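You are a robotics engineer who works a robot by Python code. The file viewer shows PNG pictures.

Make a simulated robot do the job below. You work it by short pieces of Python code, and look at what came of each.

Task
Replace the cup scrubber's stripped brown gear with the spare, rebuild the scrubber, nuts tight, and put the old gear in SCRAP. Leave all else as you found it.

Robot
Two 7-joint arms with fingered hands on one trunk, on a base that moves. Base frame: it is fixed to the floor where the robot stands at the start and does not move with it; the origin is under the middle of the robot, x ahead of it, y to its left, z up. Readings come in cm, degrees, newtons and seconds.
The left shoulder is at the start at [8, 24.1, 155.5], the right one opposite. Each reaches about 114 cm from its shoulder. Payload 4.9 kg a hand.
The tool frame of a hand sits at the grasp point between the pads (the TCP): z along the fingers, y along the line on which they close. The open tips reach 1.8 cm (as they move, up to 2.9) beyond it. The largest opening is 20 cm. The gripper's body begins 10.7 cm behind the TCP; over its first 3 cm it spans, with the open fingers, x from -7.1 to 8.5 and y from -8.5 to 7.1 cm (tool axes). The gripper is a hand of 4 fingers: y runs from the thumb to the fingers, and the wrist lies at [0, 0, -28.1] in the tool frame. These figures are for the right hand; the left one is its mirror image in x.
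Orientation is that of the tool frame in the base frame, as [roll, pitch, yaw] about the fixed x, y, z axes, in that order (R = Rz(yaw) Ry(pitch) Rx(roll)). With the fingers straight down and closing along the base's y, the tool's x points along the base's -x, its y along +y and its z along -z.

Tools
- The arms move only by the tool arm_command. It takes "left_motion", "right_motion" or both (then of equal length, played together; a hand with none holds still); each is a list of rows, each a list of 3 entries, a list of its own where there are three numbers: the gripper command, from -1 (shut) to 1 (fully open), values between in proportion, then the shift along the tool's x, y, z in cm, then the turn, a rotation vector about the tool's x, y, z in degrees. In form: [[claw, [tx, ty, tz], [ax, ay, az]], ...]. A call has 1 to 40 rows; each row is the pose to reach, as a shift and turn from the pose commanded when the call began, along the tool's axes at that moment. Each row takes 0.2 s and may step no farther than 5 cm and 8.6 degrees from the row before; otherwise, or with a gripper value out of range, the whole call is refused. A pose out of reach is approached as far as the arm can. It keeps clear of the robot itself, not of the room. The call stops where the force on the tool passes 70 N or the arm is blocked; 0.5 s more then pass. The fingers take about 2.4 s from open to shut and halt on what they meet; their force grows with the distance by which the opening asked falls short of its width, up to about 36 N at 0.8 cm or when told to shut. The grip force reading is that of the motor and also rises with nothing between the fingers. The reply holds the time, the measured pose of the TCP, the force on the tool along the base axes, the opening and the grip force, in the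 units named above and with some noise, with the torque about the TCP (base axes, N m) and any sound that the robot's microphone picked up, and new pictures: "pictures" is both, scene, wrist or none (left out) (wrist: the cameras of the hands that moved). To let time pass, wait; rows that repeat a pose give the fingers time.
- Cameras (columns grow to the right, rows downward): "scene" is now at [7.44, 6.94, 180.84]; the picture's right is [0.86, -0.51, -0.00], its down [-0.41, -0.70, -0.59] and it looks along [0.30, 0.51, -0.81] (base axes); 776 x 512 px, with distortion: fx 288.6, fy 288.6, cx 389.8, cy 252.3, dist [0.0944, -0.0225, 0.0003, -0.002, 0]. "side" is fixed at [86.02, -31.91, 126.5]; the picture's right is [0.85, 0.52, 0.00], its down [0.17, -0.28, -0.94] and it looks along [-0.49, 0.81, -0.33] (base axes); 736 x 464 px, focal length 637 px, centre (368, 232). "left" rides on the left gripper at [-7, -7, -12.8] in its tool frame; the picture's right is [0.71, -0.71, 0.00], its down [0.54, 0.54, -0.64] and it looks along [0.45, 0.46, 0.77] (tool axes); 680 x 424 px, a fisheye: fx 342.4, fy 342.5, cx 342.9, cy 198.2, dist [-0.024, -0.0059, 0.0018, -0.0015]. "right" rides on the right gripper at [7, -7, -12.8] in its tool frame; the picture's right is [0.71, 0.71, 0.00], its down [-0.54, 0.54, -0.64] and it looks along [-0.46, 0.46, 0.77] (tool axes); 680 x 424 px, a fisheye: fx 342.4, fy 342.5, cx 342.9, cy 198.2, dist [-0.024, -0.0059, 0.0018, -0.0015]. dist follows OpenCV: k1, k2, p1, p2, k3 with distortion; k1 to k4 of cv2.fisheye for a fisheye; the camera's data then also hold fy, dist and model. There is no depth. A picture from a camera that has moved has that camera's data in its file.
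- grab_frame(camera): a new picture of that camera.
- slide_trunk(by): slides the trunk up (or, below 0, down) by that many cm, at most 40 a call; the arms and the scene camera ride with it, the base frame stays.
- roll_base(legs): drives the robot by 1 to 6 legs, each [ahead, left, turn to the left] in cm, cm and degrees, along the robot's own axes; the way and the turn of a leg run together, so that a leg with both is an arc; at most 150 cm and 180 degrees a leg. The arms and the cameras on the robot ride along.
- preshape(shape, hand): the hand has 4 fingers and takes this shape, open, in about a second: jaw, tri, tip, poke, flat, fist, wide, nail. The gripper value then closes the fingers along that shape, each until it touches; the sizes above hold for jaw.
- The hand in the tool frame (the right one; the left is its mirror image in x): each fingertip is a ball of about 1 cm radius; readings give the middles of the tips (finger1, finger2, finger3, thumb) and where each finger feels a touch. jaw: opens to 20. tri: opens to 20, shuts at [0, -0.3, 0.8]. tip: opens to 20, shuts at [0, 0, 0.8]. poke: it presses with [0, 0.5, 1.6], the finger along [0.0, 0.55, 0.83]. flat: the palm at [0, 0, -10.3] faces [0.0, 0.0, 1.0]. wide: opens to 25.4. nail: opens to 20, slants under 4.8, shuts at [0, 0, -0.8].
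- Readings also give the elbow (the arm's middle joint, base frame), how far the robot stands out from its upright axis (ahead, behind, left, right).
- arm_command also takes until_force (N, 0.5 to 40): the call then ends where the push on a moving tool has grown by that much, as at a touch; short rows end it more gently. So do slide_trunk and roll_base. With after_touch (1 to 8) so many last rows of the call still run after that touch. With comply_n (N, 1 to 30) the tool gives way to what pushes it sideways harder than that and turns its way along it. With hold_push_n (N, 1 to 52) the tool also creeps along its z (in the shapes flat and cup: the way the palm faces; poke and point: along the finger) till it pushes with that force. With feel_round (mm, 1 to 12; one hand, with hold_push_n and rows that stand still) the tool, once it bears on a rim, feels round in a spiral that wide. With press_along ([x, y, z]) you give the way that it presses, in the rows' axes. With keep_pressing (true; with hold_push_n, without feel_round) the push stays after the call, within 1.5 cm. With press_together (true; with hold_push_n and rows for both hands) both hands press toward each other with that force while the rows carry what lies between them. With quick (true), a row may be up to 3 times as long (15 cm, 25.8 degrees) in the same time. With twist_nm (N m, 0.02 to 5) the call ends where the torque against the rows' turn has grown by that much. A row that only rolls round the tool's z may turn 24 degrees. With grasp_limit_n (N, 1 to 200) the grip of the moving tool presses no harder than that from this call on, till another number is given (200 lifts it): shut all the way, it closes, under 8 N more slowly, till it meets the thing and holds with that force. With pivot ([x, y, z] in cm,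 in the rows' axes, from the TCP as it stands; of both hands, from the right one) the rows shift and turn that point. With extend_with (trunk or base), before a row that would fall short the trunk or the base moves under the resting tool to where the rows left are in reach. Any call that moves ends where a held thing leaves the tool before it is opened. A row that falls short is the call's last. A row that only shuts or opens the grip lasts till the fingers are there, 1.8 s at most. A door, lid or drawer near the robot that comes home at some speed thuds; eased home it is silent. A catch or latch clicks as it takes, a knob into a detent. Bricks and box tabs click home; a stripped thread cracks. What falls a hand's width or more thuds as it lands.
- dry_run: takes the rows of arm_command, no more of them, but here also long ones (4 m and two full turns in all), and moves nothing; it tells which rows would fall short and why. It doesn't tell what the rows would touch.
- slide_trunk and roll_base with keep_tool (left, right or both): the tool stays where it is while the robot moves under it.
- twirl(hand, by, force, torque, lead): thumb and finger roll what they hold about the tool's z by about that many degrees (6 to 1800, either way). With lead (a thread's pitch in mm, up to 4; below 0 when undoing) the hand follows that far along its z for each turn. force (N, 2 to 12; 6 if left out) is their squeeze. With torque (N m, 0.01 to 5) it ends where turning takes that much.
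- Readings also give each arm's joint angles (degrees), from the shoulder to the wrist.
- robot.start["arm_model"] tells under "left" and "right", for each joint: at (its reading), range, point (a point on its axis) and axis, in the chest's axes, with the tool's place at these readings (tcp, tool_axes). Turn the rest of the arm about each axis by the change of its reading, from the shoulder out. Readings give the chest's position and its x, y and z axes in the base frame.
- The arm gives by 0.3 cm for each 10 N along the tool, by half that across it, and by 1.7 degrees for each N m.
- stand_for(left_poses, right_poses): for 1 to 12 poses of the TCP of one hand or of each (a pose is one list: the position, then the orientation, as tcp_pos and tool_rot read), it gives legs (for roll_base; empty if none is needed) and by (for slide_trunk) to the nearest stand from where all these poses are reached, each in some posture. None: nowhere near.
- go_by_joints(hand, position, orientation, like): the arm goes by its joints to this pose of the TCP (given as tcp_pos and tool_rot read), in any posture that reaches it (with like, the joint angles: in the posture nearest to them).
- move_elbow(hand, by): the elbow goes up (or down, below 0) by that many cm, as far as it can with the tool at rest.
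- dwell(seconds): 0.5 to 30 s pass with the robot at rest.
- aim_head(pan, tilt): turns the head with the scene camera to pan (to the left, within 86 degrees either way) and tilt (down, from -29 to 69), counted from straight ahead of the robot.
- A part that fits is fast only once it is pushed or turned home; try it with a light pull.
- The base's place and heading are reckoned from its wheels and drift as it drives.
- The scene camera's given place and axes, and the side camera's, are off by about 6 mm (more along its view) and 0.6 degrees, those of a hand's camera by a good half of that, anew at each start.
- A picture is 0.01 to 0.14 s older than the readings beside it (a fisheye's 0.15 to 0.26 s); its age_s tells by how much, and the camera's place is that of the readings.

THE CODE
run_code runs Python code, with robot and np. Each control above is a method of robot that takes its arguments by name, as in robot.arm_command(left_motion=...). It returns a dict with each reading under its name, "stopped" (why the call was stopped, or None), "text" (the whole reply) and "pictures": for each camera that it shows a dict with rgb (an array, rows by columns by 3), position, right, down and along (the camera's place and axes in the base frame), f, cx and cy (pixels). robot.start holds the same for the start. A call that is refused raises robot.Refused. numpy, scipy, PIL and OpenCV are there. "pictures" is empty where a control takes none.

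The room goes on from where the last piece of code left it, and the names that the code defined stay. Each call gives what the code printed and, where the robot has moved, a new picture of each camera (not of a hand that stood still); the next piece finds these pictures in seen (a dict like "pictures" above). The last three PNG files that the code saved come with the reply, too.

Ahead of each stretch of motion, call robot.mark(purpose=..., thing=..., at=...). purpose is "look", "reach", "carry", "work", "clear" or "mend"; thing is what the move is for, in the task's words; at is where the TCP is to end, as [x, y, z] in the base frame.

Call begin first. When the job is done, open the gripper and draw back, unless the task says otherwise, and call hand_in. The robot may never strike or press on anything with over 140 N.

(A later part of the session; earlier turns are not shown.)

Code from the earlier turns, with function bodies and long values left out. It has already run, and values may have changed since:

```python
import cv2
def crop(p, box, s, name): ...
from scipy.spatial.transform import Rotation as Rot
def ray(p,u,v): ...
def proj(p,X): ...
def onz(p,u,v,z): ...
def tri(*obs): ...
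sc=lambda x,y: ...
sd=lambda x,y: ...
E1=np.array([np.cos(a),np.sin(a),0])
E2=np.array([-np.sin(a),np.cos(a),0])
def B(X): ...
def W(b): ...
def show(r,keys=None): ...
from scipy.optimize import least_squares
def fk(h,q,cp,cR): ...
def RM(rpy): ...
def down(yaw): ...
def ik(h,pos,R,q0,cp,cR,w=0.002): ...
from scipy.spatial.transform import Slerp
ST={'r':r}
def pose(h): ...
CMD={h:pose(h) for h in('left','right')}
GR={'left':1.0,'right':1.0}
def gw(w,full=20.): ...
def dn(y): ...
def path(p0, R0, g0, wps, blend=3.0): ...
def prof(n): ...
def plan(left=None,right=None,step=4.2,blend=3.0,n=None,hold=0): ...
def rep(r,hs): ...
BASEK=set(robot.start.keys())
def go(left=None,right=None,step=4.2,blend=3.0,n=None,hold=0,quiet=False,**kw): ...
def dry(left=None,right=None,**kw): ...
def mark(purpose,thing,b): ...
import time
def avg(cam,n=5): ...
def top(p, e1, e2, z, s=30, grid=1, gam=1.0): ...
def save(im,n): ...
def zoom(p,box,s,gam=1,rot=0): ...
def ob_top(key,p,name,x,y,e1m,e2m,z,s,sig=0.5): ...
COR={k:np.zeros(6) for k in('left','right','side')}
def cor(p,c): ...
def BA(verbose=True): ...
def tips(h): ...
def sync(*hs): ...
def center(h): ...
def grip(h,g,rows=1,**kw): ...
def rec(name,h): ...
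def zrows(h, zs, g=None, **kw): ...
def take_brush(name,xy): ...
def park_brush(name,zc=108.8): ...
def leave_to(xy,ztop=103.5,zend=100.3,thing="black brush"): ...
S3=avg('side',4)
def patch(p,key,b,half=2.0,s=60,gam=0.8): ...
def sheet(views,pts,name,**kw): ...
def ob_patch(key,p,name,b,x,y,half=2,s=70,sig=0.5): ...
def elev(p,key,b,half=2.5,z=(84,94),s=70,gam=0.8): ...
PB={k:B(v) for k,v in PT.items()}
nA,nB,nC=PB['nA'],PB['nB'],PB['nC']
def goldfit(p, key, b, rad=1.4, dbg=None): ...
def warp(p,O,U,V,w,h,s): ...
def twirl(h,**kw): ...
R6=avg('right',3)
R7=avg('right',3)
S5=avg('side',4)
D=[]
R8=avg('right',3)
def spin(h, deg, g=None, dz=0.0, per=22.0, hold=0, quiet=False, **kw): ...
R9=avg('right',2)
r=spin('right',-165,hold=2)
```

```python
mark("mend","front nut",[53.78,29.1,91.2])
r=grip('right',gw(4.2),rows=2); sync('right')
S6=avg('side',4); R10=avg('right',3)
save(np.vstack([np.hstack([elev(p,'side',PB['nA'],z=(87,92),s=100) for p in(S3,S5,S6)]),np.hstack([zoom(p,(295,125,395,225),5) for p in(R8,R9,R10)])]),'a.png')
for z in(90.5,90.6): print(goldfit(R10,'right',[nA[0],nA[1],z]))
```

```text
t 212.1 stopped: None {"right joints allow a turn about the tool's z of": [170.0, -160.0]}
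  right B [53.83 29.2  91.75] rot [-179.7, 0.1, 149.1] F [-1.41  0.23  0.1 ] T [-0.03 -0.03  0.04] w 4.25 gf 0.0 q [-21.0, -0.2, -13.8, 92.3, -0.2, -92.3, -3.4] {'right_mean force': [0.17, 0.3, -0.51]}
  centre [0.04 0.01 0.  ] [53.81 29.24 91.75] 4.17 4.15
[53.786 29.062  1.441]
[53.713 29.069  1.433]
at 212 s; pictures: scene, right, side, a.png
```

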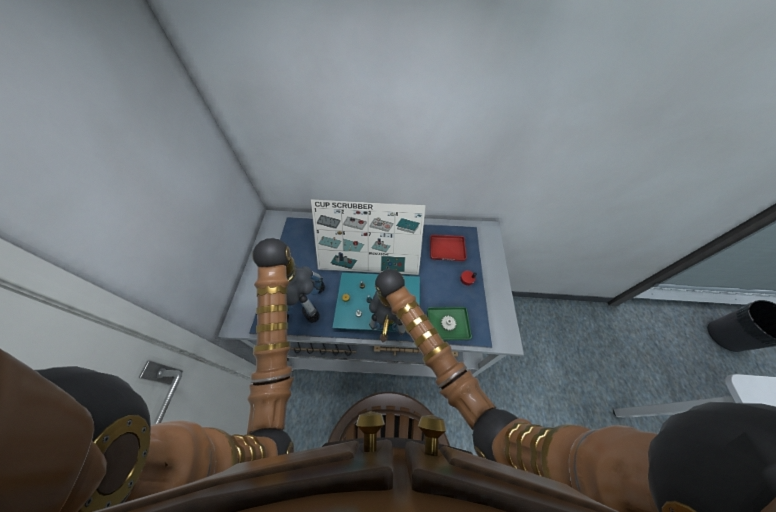

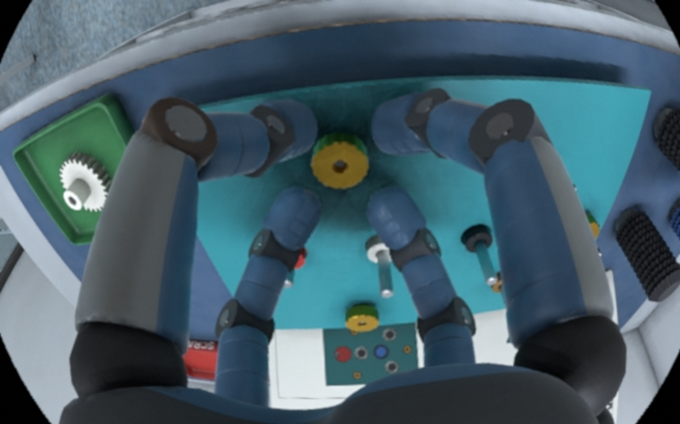

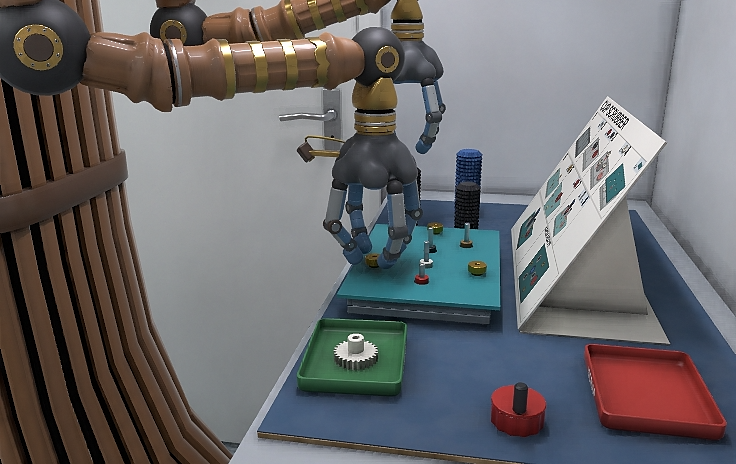

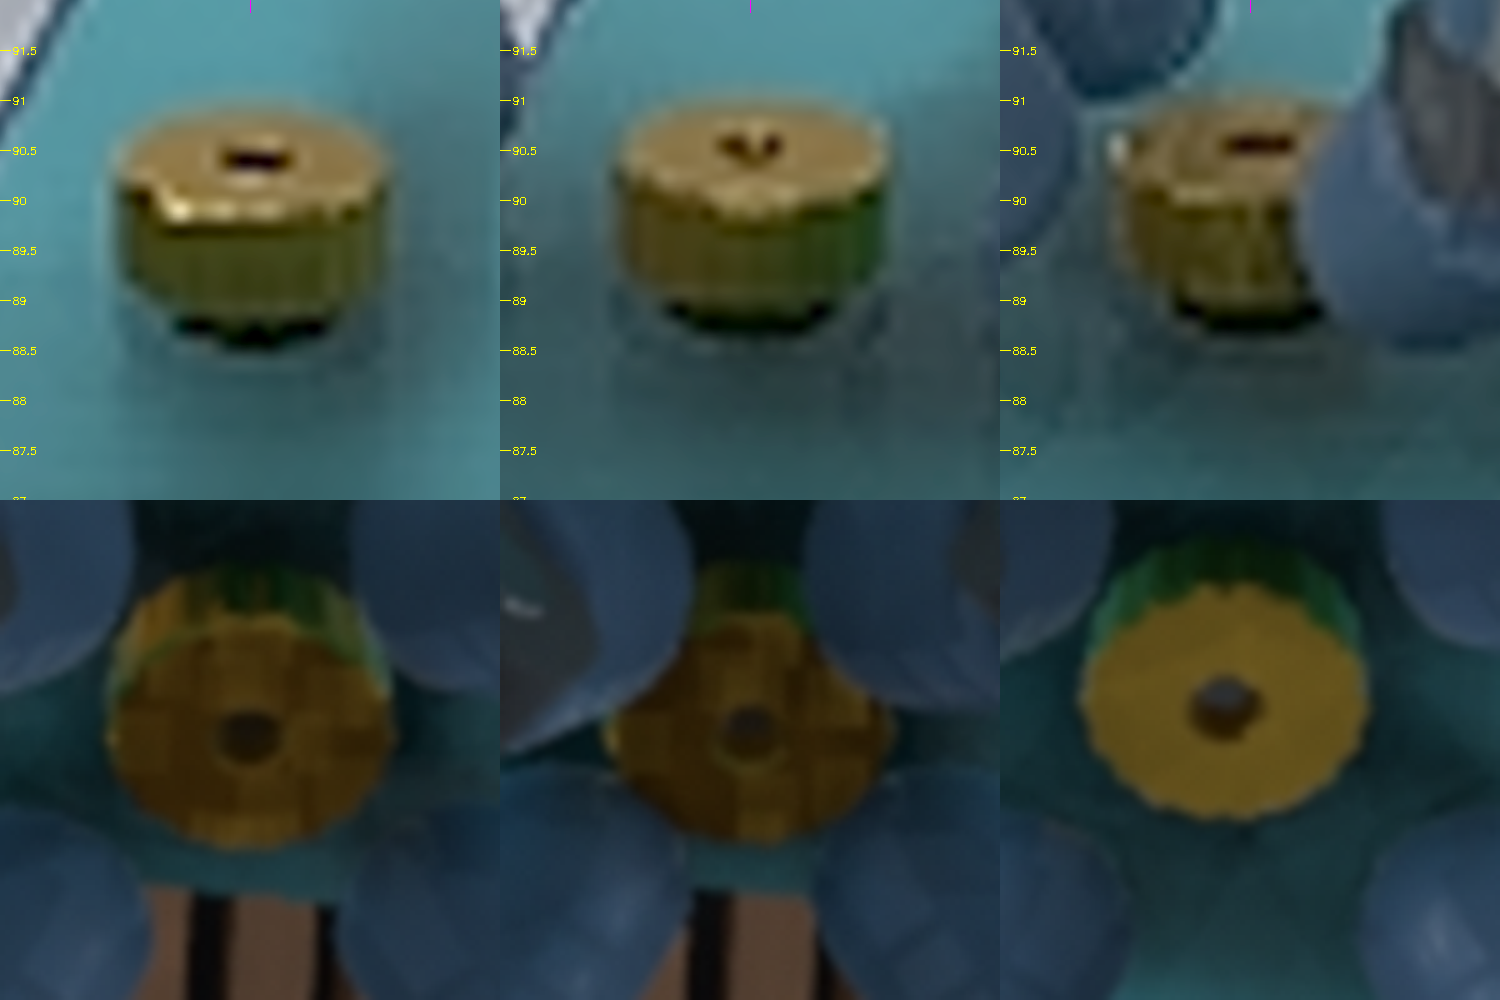

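```python
def shift(h,b,n=2,hold=1,g=None,R=None,**kw):
    sync(h); return go(**{h:[(W(b),R,g)]},n=n,hold=hold,**kw)
mark("work","front nut",[53.76,29.06,91.0])
shift('right',[53.76,29.06,90.95])
r=grip('right',-1,rows=1)
```

```text
t 213.0 stopped: None {"right joints allow a turn about the tool's z of": [170.0, -160.0]}
  right B [53.76 29.04 90.68] rot [179.9, 0.4, 148.5] F [-0.09 -0.5   1.5 ] T [-0.04  0.03  0.01] w 4.26 gf 0.0 q [-21.0, -0.5, -13.8, 91.1, -0.5, -90.4, -3.0] {'right_touch': [None, [0.66, 2.86, 1.93], None, [0.49, -3.43, 1.95]]}
t 213.7 stopped: None {"right joints allow a turn about the tool's z of": [170.0, -160.0]}
  right B [53.78 29.05 90.7 ] rot [179.9, 0.4, 148.5] F [0.46 0.9  1.4 ] T [-0.01  0.    0.03] w 2.77 gf 0.2 q [-21.0, -0.5, -13.8, 91.1, -0.5, -90.4, -3.0] {'right_mean force': [-0.02, 0.0, 1.87], 'right_touch': [None, [0.55, 2.23, 1.96], [-2.2, -0.09, 2.05], None]}
  centre [0.03 0.   0.  ] [53.76 29.08 90.7 ] 2.97 2.75
at 214 s; pictures: scene, right, side
```

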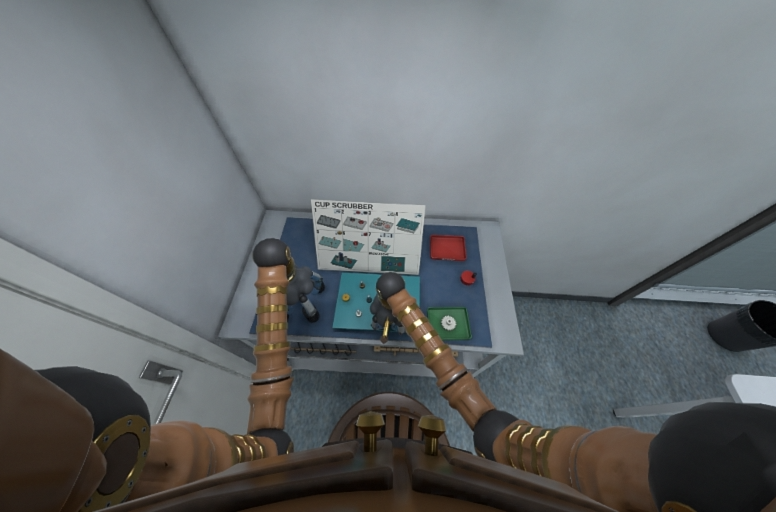

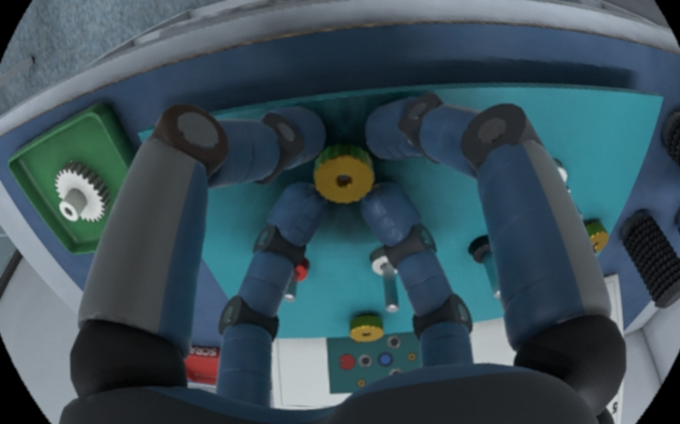

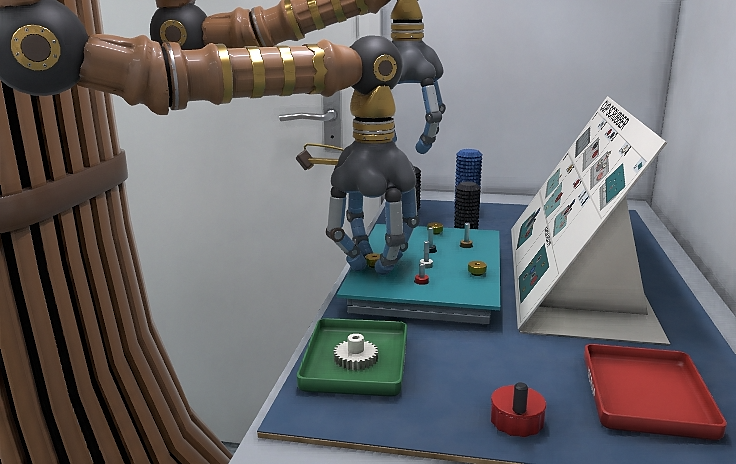

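```python
for i in range(3):
    d=robot.dry_run(right_motion=[[-1,[0,0,0],[0,0,0]]]); print({k:v for k,v in d.items() if k!='pictures'})
p,R=pose('right'); print([np.round(p+R@np.array(t),2) for t in ST['r']['right_fingertips']])
```

```text
{'stopped': None, 'text': 'every row is in reach\nright fingertips at the last pose, as now bent (base frame): [[37.5, 47.8, 89.7], [40.9, 48.5, 89.7], [41.7, 45.2, 89.7], [38.4, 44.5, 89.7]]', 'every row is in reach': '', 'right fingertips at the last pose, as now bent (base frame)': [[37.5, 47.8, 89.7], [40.9, 48.5, 89.7], [41.7, 45.2, 89.7], [38.4, 44.5, 89.7]]}
{'stopped': None, 'text': 'every row is in reach\nright fingertips at the last pose, as now bent (base frame): [[37.5, 47.8, 89.7], [40.9, 48.5, 89.7], [41.7, 45.2, 89.7], [38.4, 44.5, 89.7]]', 'every row is in reach': '', 'right fingertips at the last pose, as now bent (base frame)': [[37.5, 47.8, 89.7], [40.9, 48.5, 89.7], [41.7, 45.2, 89.7], [38.4, 44.5, 89.7]]}
{'stopped': None, 'text': 'every row is in reach\nright fingertips at the last pose, as now bent (base frame): [[37.5, 47.8, 89.7], [40.9, 48.5, 89.7], [41.7, 45.2, 89.7], [38.4, 44.5, 89.7]]', 'every row is in reach': '', 'right fingertips at the last pose, as now bent (base frame)': [[37.5, 47.8, 89.7], [40.9, 48.5, 89.7], [41.7, 45.2, 89.7], [38.4, 44.5, 89.7]]}
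[array([37.42, 47.94, 89.84]), array([40.83, 48.61, 89.9 ]), array([41.63, 45.29, 89.98]), array([38.33, 44.57, 89.9 ])]
at 214 s; pictures: scene, side
```

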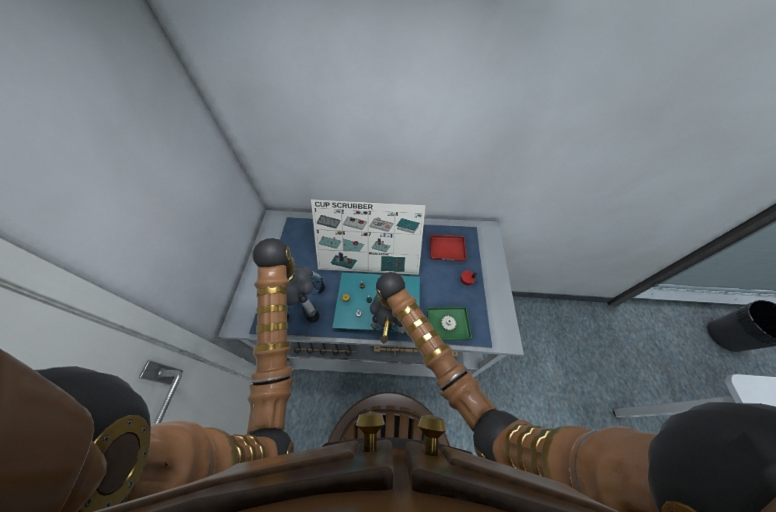

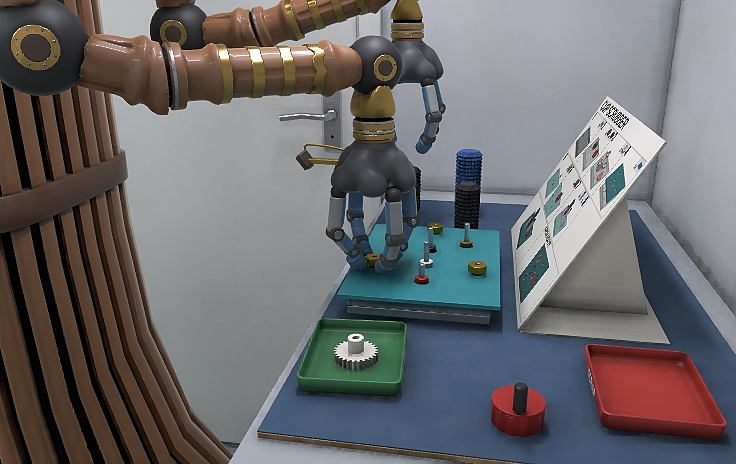

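```python
rng=np.random.default_rng(0)
def cmd_pose(h,N=8):
    t0=np.array(ST['r'][h+'_fingertips']); p0,R0=pose(h); Ob=[]
    dirs=[[1,1,-1],[-1,1,-1],[1,-1,-1],[-1,-1,-1],[1,0,1],[-1,0,1],[0,1,1],[0,-1,1]]
    for k in range(N):
        s=np.array(dirs[k%8])*np.array([6,6,2.5])+rng.uniform(-.5,.5,3)
        d=robot.dry_run(**{h+'_motion':[[GR[h],[float(x) for x in s],[0,0,0]]]})
        if 'every row is in reach' in d: Ob.append((s,np.array(d[h+' fingertips at the last pose, as now bent (base frame)'])))
    def f(x):
        R=R0@Rot.from_rotvec(x[3:6]).as_matrix(); t=t0+x[6:].reshape(4,3)
        return np.concatenate([((p0+x[:3]+(s+t)@R.T)-o).ravel()/0.029 for s,o in Ob]+[x[6:]/0.04])
    so=least_squares(f,np.zeros(18)); x=so.x
    if len(Ob)<5 or so.cost>len(Ob)*12: print('cmd_pose: poor fit',len(Ob),so.cost)
    return p0+x[:3],R0@Rot.from_rotvec(x[3:6]).as_matrix()
def sync(*hs):
    for h in hs or('left','right'): CMD[h]=cmd_pose(h)
def err(h):
    p,R=pose(h); return B(p-CMD[h][0]),B(Rot.from_matrix(R@CMD[h][1].T).as_rotvec(degrees=True))
t=time.time()
for h in('right','right','left','left'):
    sync(h); print(h,B(CMD[h][0]),np.round(Rot.from_matrix(CMD[h][1]).as_euler('xyz',degrees=True),2),'err',*err(h))
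print(time.time()-t)
```

```text
right [53.8  28.96 90.51] [179.9    0.18 148.48] err [-0.02  0.09  0.19] [-0.18 -0.13  0.02]
right [53.8  28.96 90.5 ] [179.87   0.2  148.49] err [-0.03  0.09  0.2 ] [-0.18 -0.1   0.01]
left [ 55.19  58.02 103.16] [ 1.7993e+02 -1.4000e-01  6.6120e+01] err [ 0.08  0.08 -0.01] [0.02 0.08 0.08]
left [ 55.2   58.03 103.17] [179.89  -0.18  66.16] err [ 0.07  0.07 -0.02] [0.02 0.14 0.04]
3.244873046875
at 214 s; pictures: scene, side
```

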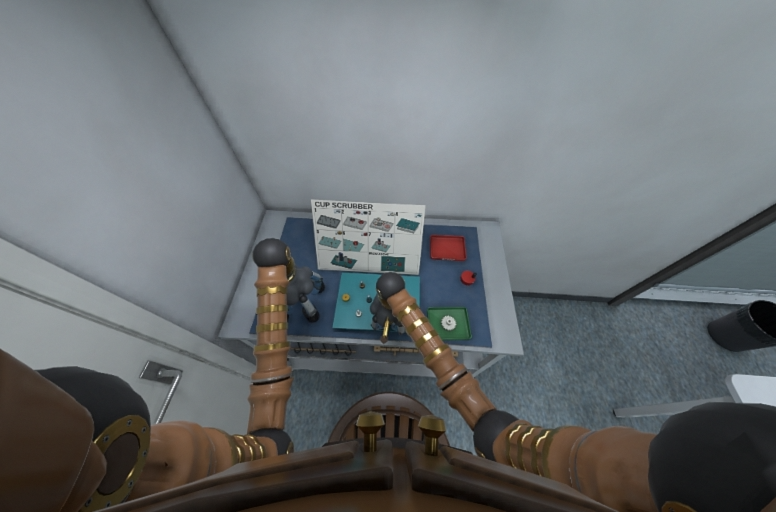

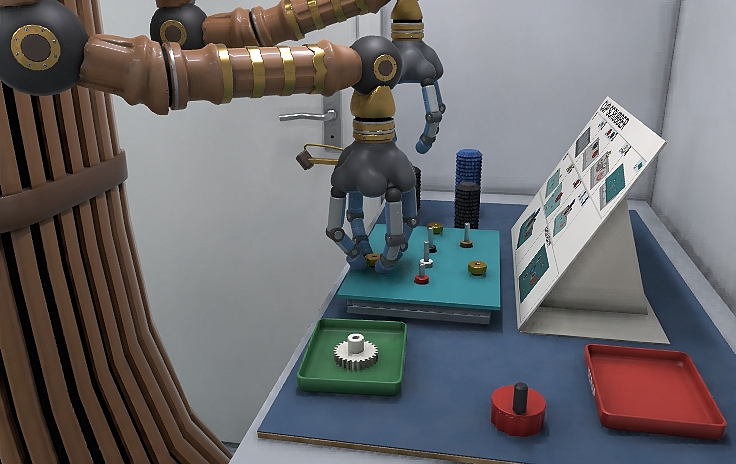

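```python
def go(left=None,right=None,step=4.2,blend=3.0,n=None,hold=0,quiet=False,**kw):
    out,ends=plan(left,right,step,blend,n,hold)
    r=robot.arm_command(**out,**kw); ST['r']=r
    for h,(p,R,g) in ends.items(): GR[h]=g; sync(h)
    if not quiet: rep(r,list(ends))
    return r
def rep(r,hs):
    ex={k:v for k,v in r.items() if k not in BASEK and not k.startswith(('left','right','stopped'))}
    print('t',r['time'],('STOP: '+r['stopped'][:110]) if r['stopped'] else '',ex or '')
    for h in hs:
        print(' ',h,B(r[h+'_tcp_pos']),'rot',r[h+'_tool_rot'],'err',err(h)[0],'F',B(r.get(h+'_mean force',r[h+'_contact_force'])),'T',B(r[h+'_ft_torque']),'w',r[h+'_width'],'gf',r[h+'_grasp_force'],'j7',r[h+'_joint angles'][6],'touch',r.get(h+'_touch'))
def shift(h,b,n=2,hold=1,g=None,R=None,**kw): return go(**{h:[(W(b),R,g)]},n=n,hold=hold,**kw)
def yaw(h): x=CMD[h][1][:,0]; return np.degrees(np.arctan2(x@E2,x@E1))
mark("work","front nut",[53.76,29.06,90.95])
shift('right',[53.76,29.05,90.95],g=gw(3.6),R=dn(yaw('right')),n=2,hold=2)
r=grip('right',-1,rows=2)
```

```text
t 215.0  
  right [53.62 29.17 91.18] rot [-179.5, 0.1, 148.5] err [-0.13  0.12  0.25] F [-0.07 -0.46 -0.22] T [ 0.    0.   -0.01] w 3.71 gf 0.1 j7 -3.0 touch None
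t 216.3  
  right [53.56 29.2  91.03] rot [-179.5, 0.1, 148.5] err [-0.18  0.15  0.1 ] F [ 0.07 -0.01  0.18] T [-0.03  0.01 -0.02] w 2.19 gf 10.9 j7 -3.0 touch [[1.23, -0.01, 0.77], [0.07, 1.32, 0.82], [-1.38, 0.0, 0.72], [-0.07, -1.38, 0.82]]
  centre [-0.09  0.04  0.  ] [53.65 29.15 91.03] 2.1 1.97
at 216 s; pictures: scene, right, side
```

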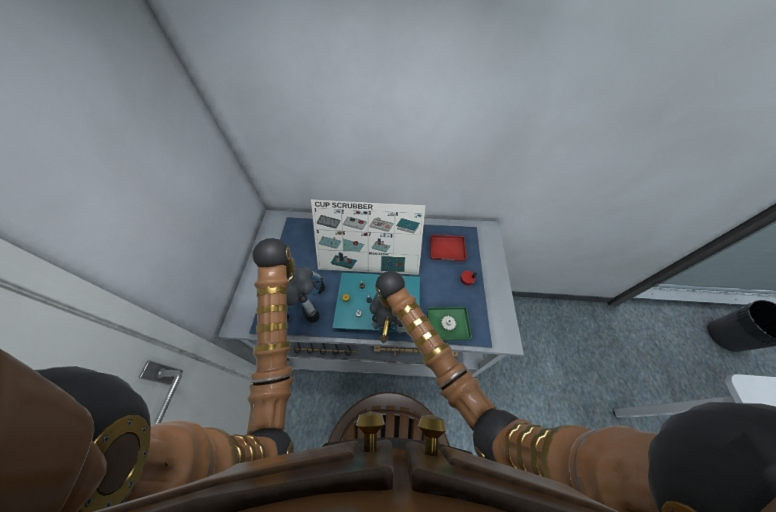

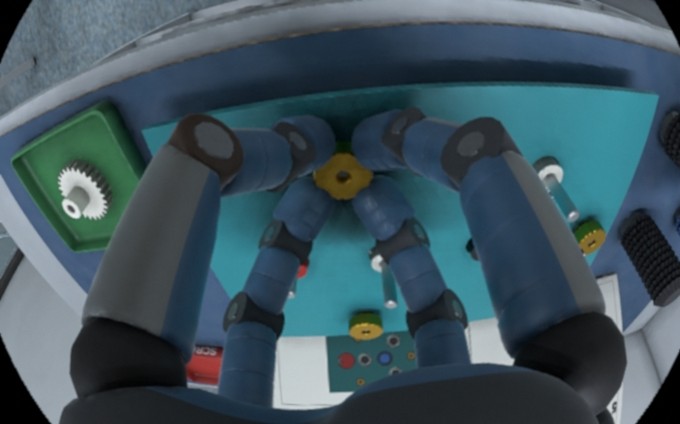

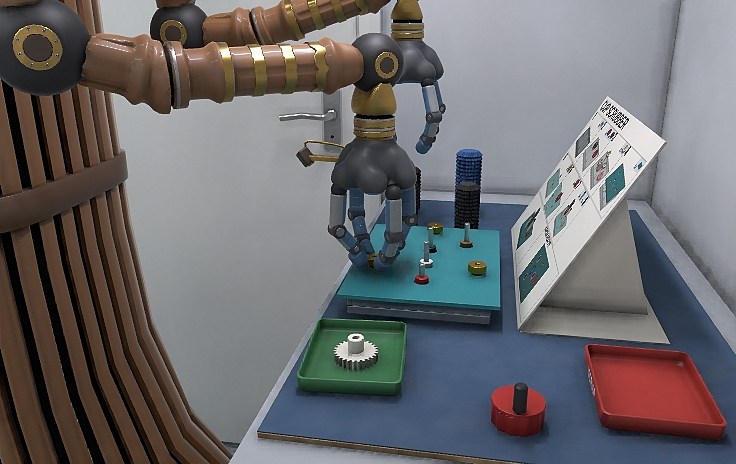

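```python
Ra=avg('right',2)
r=spin('right',-160,hold=2); print(center('right'))
Rb=avg('right',2)
save(np.hstack([zoom(p,(295,125,395,225),6,0.7) for p in(Ra,Rb)]),'a.png')
```

```text
t 219.1  
  right [53.98 28.86 91.1 ] rot [179.9, -0.2, -51.3] err [ 0.19 -0.17  0.18] F [ 0.66 -1.62  3.84] T [ 0.02  0.   -0.04] w 2.1 gf 14.7 j7 -163.6 touch [[1.15, -0.01, 0.75], [-0.05, 1.24, 0.83], [-1.42, 0.0, 0.87], [0.08, -1.33, 0.88]]
(array([-0.03,  0.06,  0.  ]), array([53.91, 28.88, 91.1 ]), np.float64(1.99), np.float64(1.92))
at 219 s; pictures: scene, right, side, a.png
```

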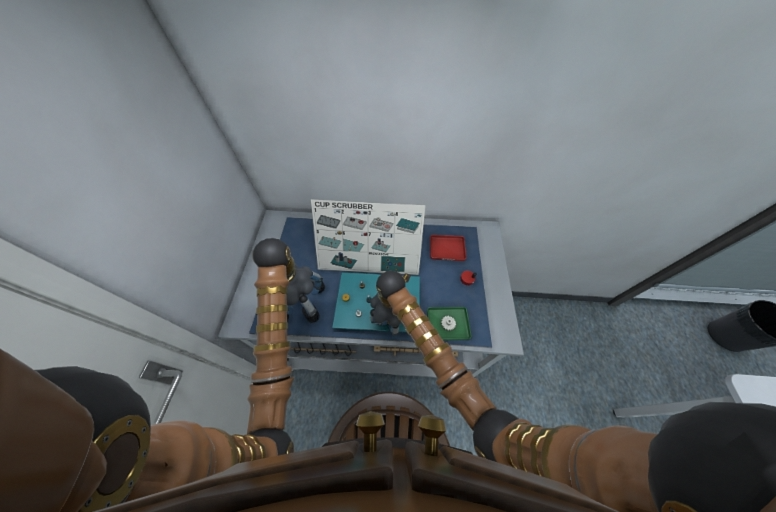

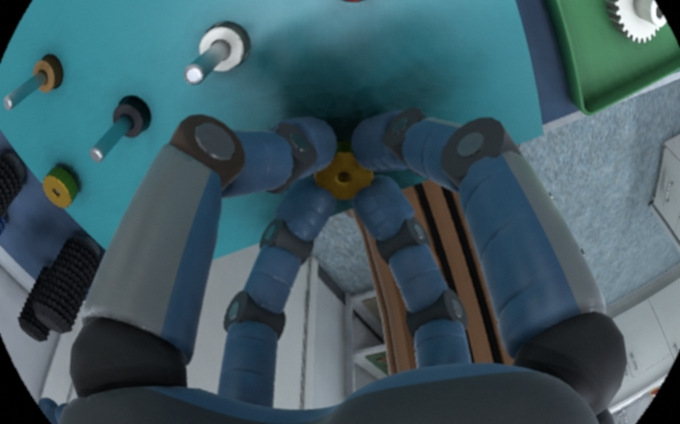

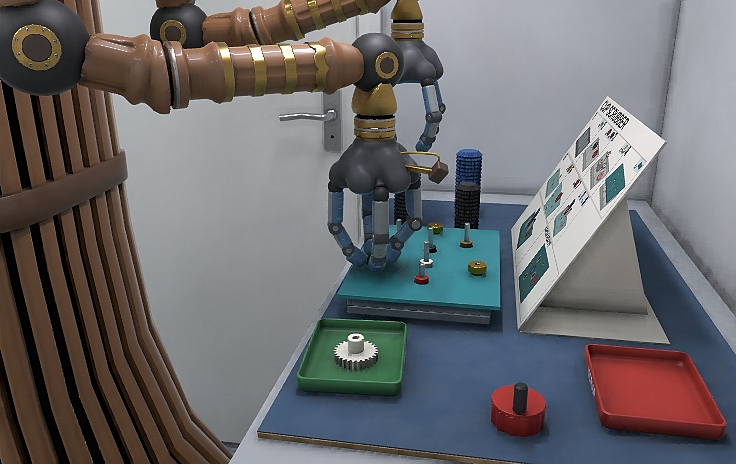

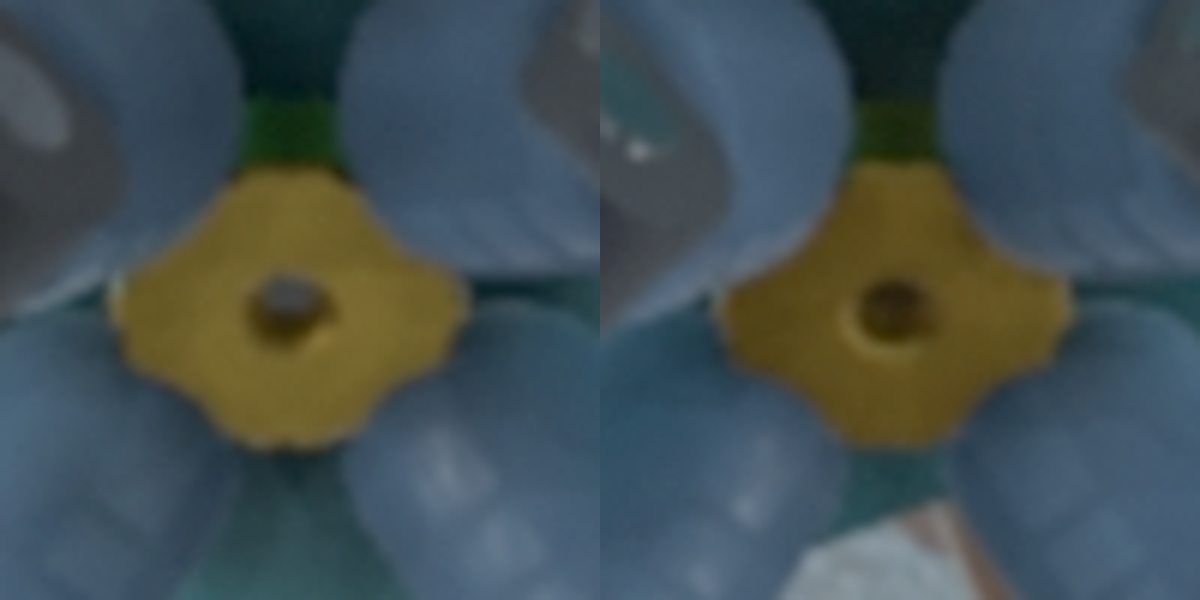

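```python
HELIX={'ok':True}
def spin(h,deg,g=None,dz=0.0,dxy=None,per=22.,hold=0,quiet=False,pre=0,**kw):
    g=GR[h] if g is None else g; n=1
    while prof(n)[1]*abs(deg)>per: n+=1
    u=list(prof(n)[0]); d=CMD[h][1].T@(np.array([0,0,dz])+(0 if dxy is None else W([*dxy,0])))
    def mk(hel):
        if hel: rows=[[g,[float(c) for c in d*x],[0,0,float(deg*x)]] for x in u]
        else: rows=[[g,[0,0,0],[0,0,float(deg*x)]] for x in u[:-1]]+[[g,[float(c) for c in d],[0,0,float(deg)]]]
        return [[g,[0,0,0],[0,0,0]]]*pre+rows+[rows[-1]]*hold
    try: r=robot.arm_command(**{h+'_motion':mk(HELIX['ok'])},**kw)
    except robot.Refused as e:
        print('refused:',e); HELIX['ok']=False; r=robot.arm_command(**{h+'_motion':mk(False)},**kw)
    ST['r']=r; GR[h]=g; sync(h)
    if not quiet: rep(r,[h])
    return r
def j7(h): return ST['r'][h+'_joint angles'][6]
def zc(h): return CMD[h][0][2]
def undo_stroke(zg,pull=0.45):
    # wind back open to the grip height zg, grip, undo with a rise
    spin('right',163-j7('right'),g=gw(3.7),dz=zg-zc('right'),pre=1,quiet=True)
    r=spin('right',-163-j7('right'),g=-1,dz=pull,pre=2,hold=2)
    return r
mark("work","front nut",[53.76,29.06,91.4])
r=undo_stroke(91.0)
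S7=avg('side',3)
```

```text
t 230.7  
  right [53.76 29.01 91.03] rot [179.8, -0.1, -51.4] err [-0.01  0.   -0.48] F [ 3.04 -1.27 -7.8 ] T [-0.01 -0.04 -0.06] w 2.25 gf 13.9 j7 -163.0 touch [[1.36, 0.06, 0.81], [0.03, 1.34, 0.8], [-1.36, -0.09, 0.83], [0.03, -1.36, 0.69]]
at 231 s; pictures: scene, side
```

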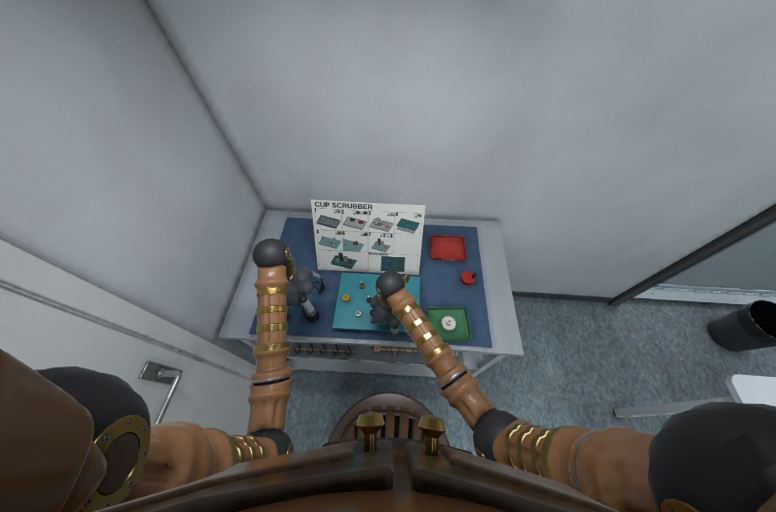

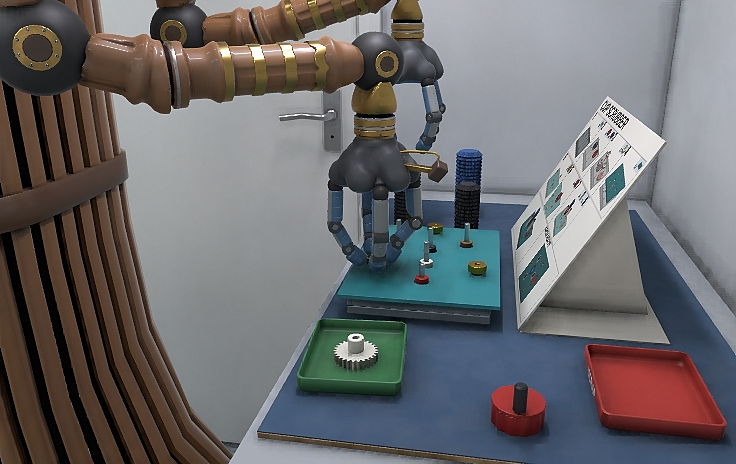

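```python
def moved(a,b,box=(335,285,505,325)):
    f=lambda p:cv2.cvtColor(p['rgb'],cv2.COLOR_RGB2GRAY)[box[1]:box[3],box[0]:box[2]].astype(np.float32)
    M=np.eye(2,3,dtype=np.float32); cv2.findTransformECC(f(a),f(b),M,cv2.MOTION_TRANSLATION); return np.round(M[:,2],2)
print('scrubber shift px',moved(S3,S7))
def nutz(p,b):
    # height at which the outline has the nut's radius
    z=b[2]; xy=b[:2]
    for i in range(3):
        c=goldfit(p,'right',[*xy,z]); h=p['position'][2]-z; z2=p['position'][2]-h*1.425/c[2]
        q=cor(p,COR['right']); u,v=proj(q,W([c[0],c[1],z]))[0]; xy=B(onz(q,u,v,z2))[:2]; z=z2
    return np.round([*xy,z],2)
def undo_stroke(zg,b,pull=0.27,look=True):
    spin('right',163-j7('right'),g=gw(3.9),dz=zg-zc('right'),pre=1,quiet=True)
    if look: p=avg('right',2); LOOK.append(p); print('open: tcp',B(pose('right')[0]),'nut',nutz(p,[b[0],b[1],zg-0.35]))
    return spin('right',-163-j7('right'),g=-1,dz=pull,pre=2,hold=2)
LOOK=[]
print(nutz(R6,nA),nutz(R7,nA),nutz(R8,nA),nutz(R10,nA))
r=undo_stroke(91.1,nA)
```

```text
scrubber shift px [-0.24 -0.14]
[53.61 29.2  90.39] [53.72 29.17 90.61] [53.74 28.96 90.4 ] [53.66 29.08 90.68]
open: tcp [53.78 28.94 91.03] nut [53.94 28.97 90.56]
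t 241.5  
  right [53.62 29.18 91.21] rot [179.9, -0.1, -51.6] err [-0.14  0.21 -0.19] F [ 0.83 -0.16 -0.73] T [0.   0.   0.01] w 2.21 gf 13.2 j7 -163.1 touch [[1.45, 0.11, 0.75], [-0.01, 1.4, 0.74], [-1.35, -0.08, 0.73], [0.11, -1.31, 0.82]]
at 242 s; pictures: scene, side
```

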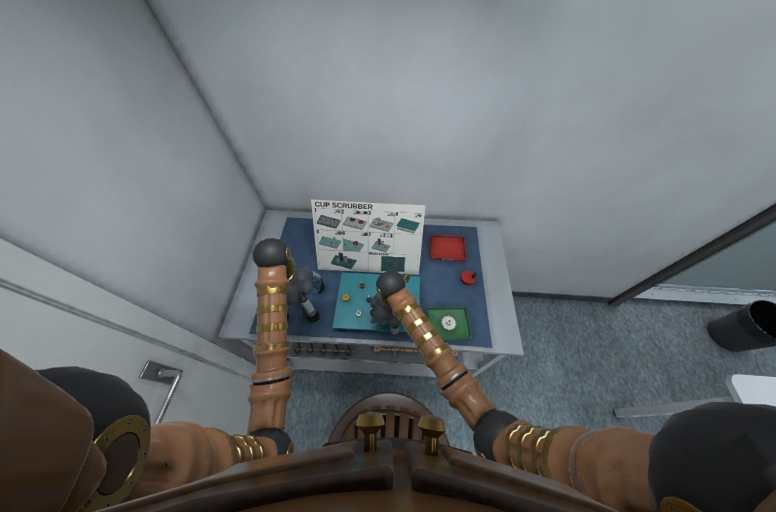

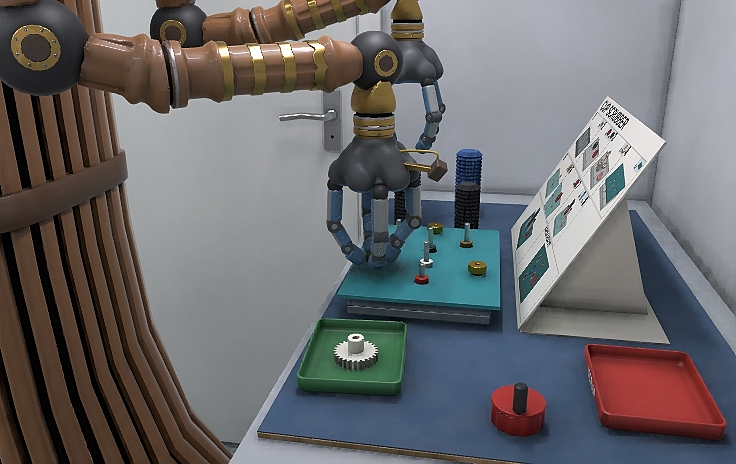

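```python
S8=avg('side',4); Rc=avg('right',3)
print('scrubber shift px',moved(S3,S8),moved(S3,S6),moved(S3,S5),'right part',moved(S3,S8,(440,215,505,325)),'tray',moved(S3,S8,(580,340,730,440)))
save(np.vstack([np.hstack([elev(p,'side',PB['nA'],z=(87,92),s=100,gam=0.6) for p in(S6,S7,S8)]),np.hstack([zoom(p,(295,125,395,225),5,0.6) for p in(R8,LOOK[-1],Rc)])]),'a.png')
```

```text
scrubber shift px [-0.24 -0.14] [-0.28 -0.12] [-0.27 -0.09] right part [-0.05  0.02] tray [-0.04 -0.03]
at 242 s; pictures: a.png
```

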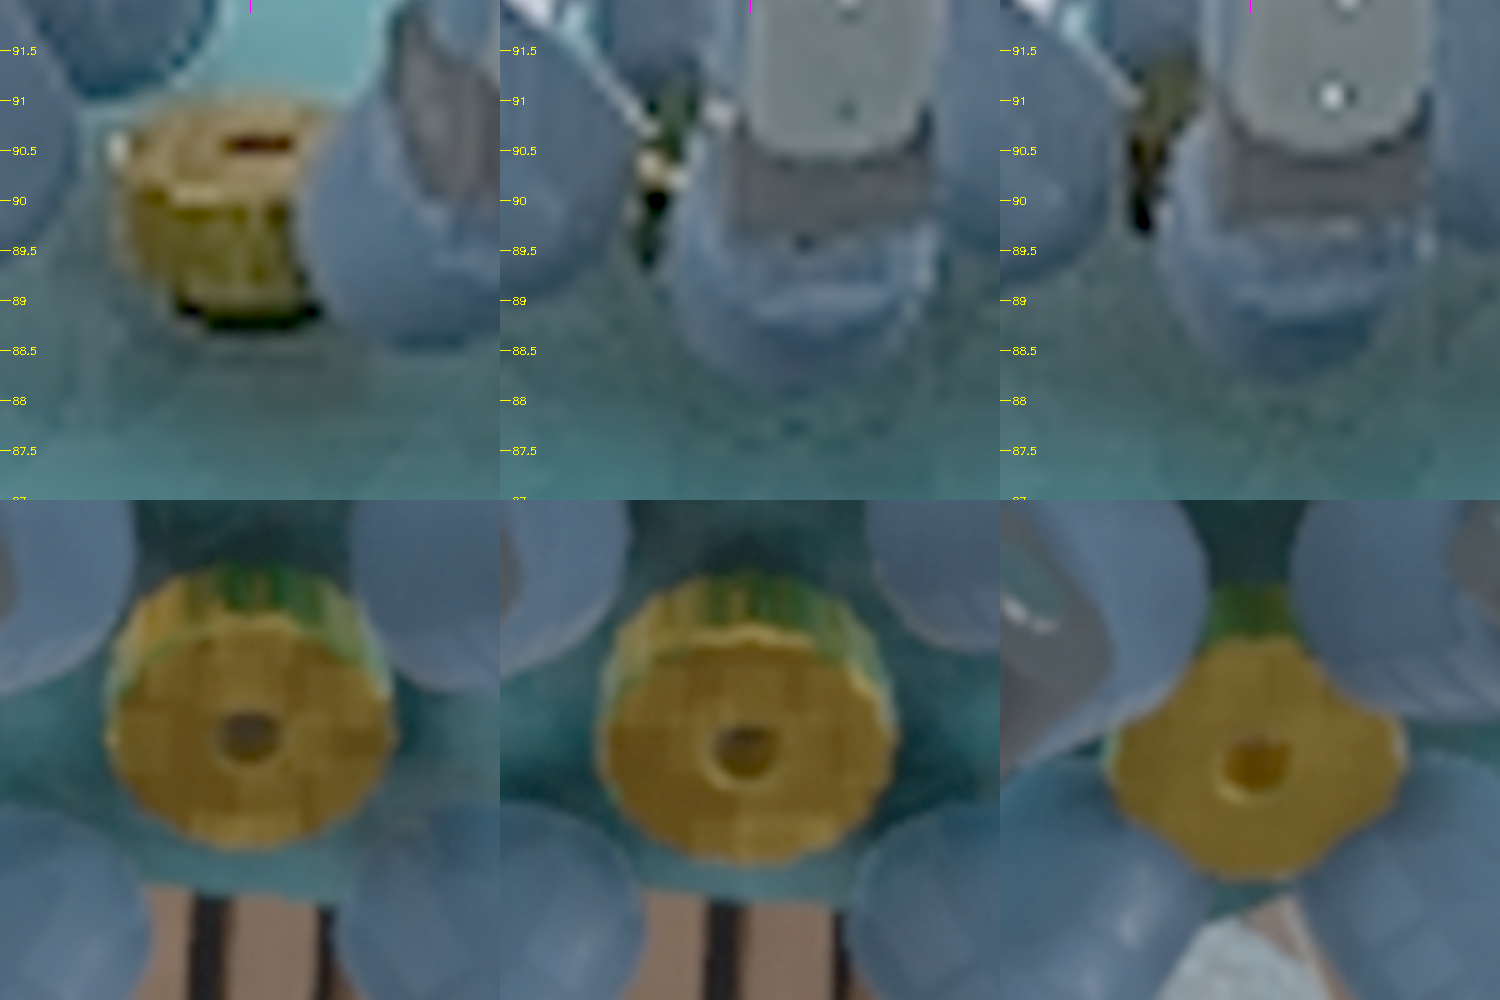

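```python
def zrows(h,zs,g=None,**kw):
    p0,R0=CMD[h]; g=GR[h] if g is None else g
    rows=[[g,[float(c) for c in R0.T@np.array([0,0,z])],[0,0,0]] for z in zs]
    r=robot.arm_command(**{h+'_motion':rows},**kw); ST['r']=r; GR[h]=g; sync(h); rep(r,[h]); return r
rec('nA_thread','right')
r=zrows('right',[.1,.2,.3,.4,.5,.7,1.0,1.4,1.8,2.2],until_force=3)
```

```text
t 244.0  
  right [53.66 29.03 93.53] rot [179.9, -0.1, -51.7] err [-0.11  0.04 -0.08] F [-0.37  0.15  0.  ] T [-0.04 -0.01  0.  ] w 2.22 gf 14.4 j7 -163.1 touch [[1.32, 0.18, 0.79], [-0.11, 1.35, 0.72], [-1.32, -0.07, 0.69], [0.19, -1.32, 0.85]]
at 244 s; pictures: scene, right, side
```

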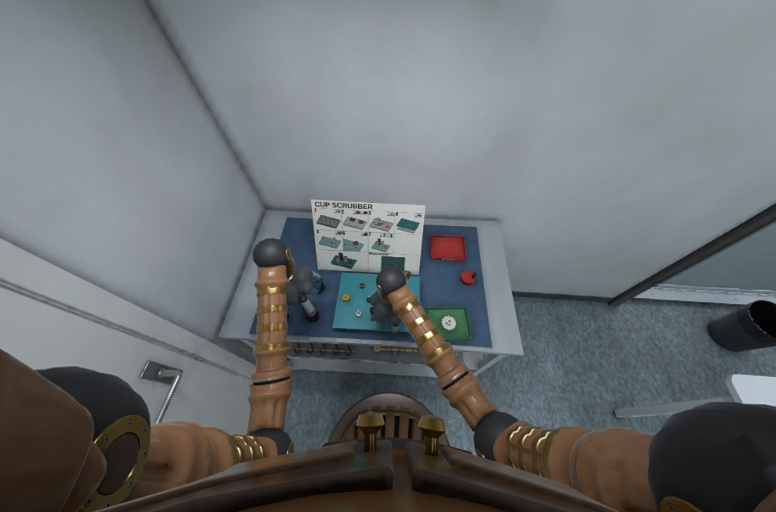

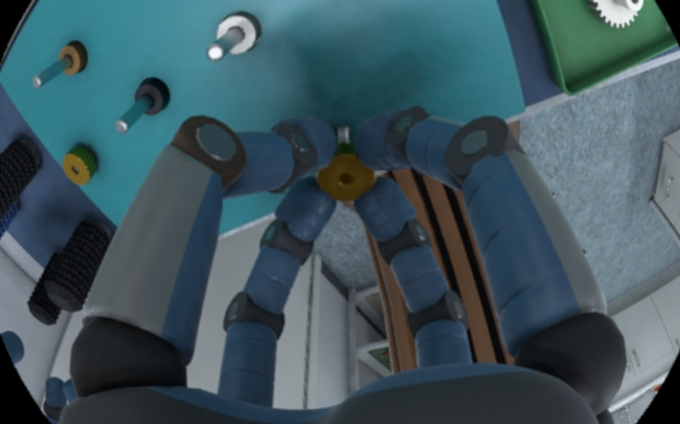

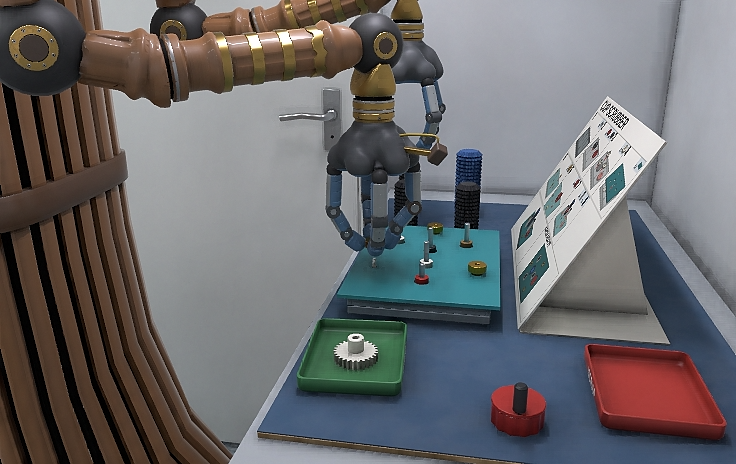

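```python
def uyaw(h):
    y=yaw(h); ref=(124-j7(h)) if h=='right' else (85+j7(h))
    return y+360*np.round((ref-y)/360)
ROLL={'per':16.0}
def path(p0,R0,g0,wps,blend=3.0,h=None):
    Ps=[p0]+[np.array(w[0],float) for w in wps]; Gs=[g0]
    ymode=all(w[1] is None or np.isscalar(w[1]) for w in wps) and any(w[1] is not None for w in wps)
    Rs=[uyaw(h) if ymode else R0]
    for w in wps:
        Rs.append(Rs[-1] if w[1] is None else w[1]); Gs.append(Gs[-1] if w[2] is None else w[2])
    ang=(lambda i:abs(Rs[i+1]-Rs[i])*4.2/ROLL['per']) if ymode else (lambda i:np.degrees(Rot.from_matrix(Rs[i].T@Rs[i+1]).magnitude())*4.6/8.0)
    L=[max(np.linalg.norm(Ps[i+1]-Ps[i]),ang(i),abs(Gs[i+1]-Gs[i])*15,1e-3) for i in range(len(wps))]
    S=np.r_[0,np.cumsum(L)]; Ps=np.array(Ps)
    if ymode:
        res=Rot.from_matrix(R0@dn(Rs[0]).T).as_rotvec(); sl=lambda s:Rot.from_rotvec(res*max(0,1-s/S[-1]/0.8))*Rot.from_matrix(dn(np.interp(s,S,Rs)))
    else: sl=Slerp(S,Rot.from_matrix(np.array(Rs)))
    def lin(s): return np.array([np.interp(s,S,Ps[:,k]) for k in range(3)])
    def f(s):
        s=min(max(s,0),S[-1]); p=lin(s)
        for i in range(1,len(S)-1):
            b=min(blend,L[i-1]/2,L[i]/2)
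            if b>0 and abs(s-S[i])<b:
                t=(s-S[i]+b)/(2*b); p=(1-t)**2*lin(S[i]-b)+2*t*(1-t)*Ps[i]+t*t*lin(S[i]+b)
        return p,sl(s).as_matrix(),float(np.interp(s,S,Gs))
    return f,S[-1]
def plan(left=None,right=None,step=4.2,blend=3.0,n=None,hold=0):
    F={h:path(*CMD[h],GR[h],w,blend,h) for h,w in(('left',left),('right',right)) if w}
    Lm=max(v[1] for v in F.values())
    if n is None:
        n=1
        while prof(n)[1]*Lm>step: n+=1
    u=list(prof(n)[0])+[1.0]*hold; out={}; ends={}
    for h,(f,L) in F.items():
        p0,R0=CMD[h]; rows=[]
        for x in u:
            p,R,g=f(x*L)
            rows.append([round(g,4),[round(float(c),4) for c in R0.T@(p-p0)],[round(float(c),4) for c in Rot.from_matrix(R0.T@R).as_rotvec(degrees=True)]])
        out[h+'_motion']=rows; ends[h]=f(L)
    return out,ends
rec('nA_above','right'); print(uyaw('right'))
NS=dict(nA=(55,-5.2),nB=(75.5,8.5),nC=(68,10))
mark("carry","front nut",[*NS['nA'],86.8])
mv=dict(right=[(W([54,24,94.5]),280,None),(W([55,-5.2,93.5]),135,None),(W([55,-5.2,87.6]),135,None)])
try: go(**mv)
except robot.Refused as e:
    print('refused',e); ROLL['per']=8.0; go(**mv)
r=zrows('right',-np.arange(1,11)*0.15,until_force=2)
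rec('nA_park','right')
```

```text
287.0230440733648
refused row 4 steps farther than a row can; nothing moved
t 250.1  
  right [55.   -5.27 87.64] rot [-179.9, 0.2, 156.2] err [-0.02 -0.08  0.1 ] F [ 0.15 -0.17 -0.1 ] T [-0.   -0.03  0.05] w 2.14 gf 14.0 j7 -57.7 touch [[1.32, 0.22, 0.84], [-0.09, 1.35, 0.66], [-1.43, -0.08, 0.75], [0.15, -1.36, 0.79]]
t 251.9 STOP: stopped in row 6 (right hand): the force on the tool changed by as much as was asked; the commanded pose now l 
  right [54.84 -5.29 86.95] rot [-179.9, 0.2, 156.3] err [-0.18 -0.13  0.12] F [0.02 0.32 0.  ] T [-0.03 -0.01  0.  ] w 2.16 gf 14.4 j7 -57.6 touch [[1.22, 0.19, 0.79], [-0.12, 1.45, 0.71], [-1.31, -0.08, 0.82], [0.12, -1.31, 0.73]]
at 252 s; pictures: scene, right, side
```

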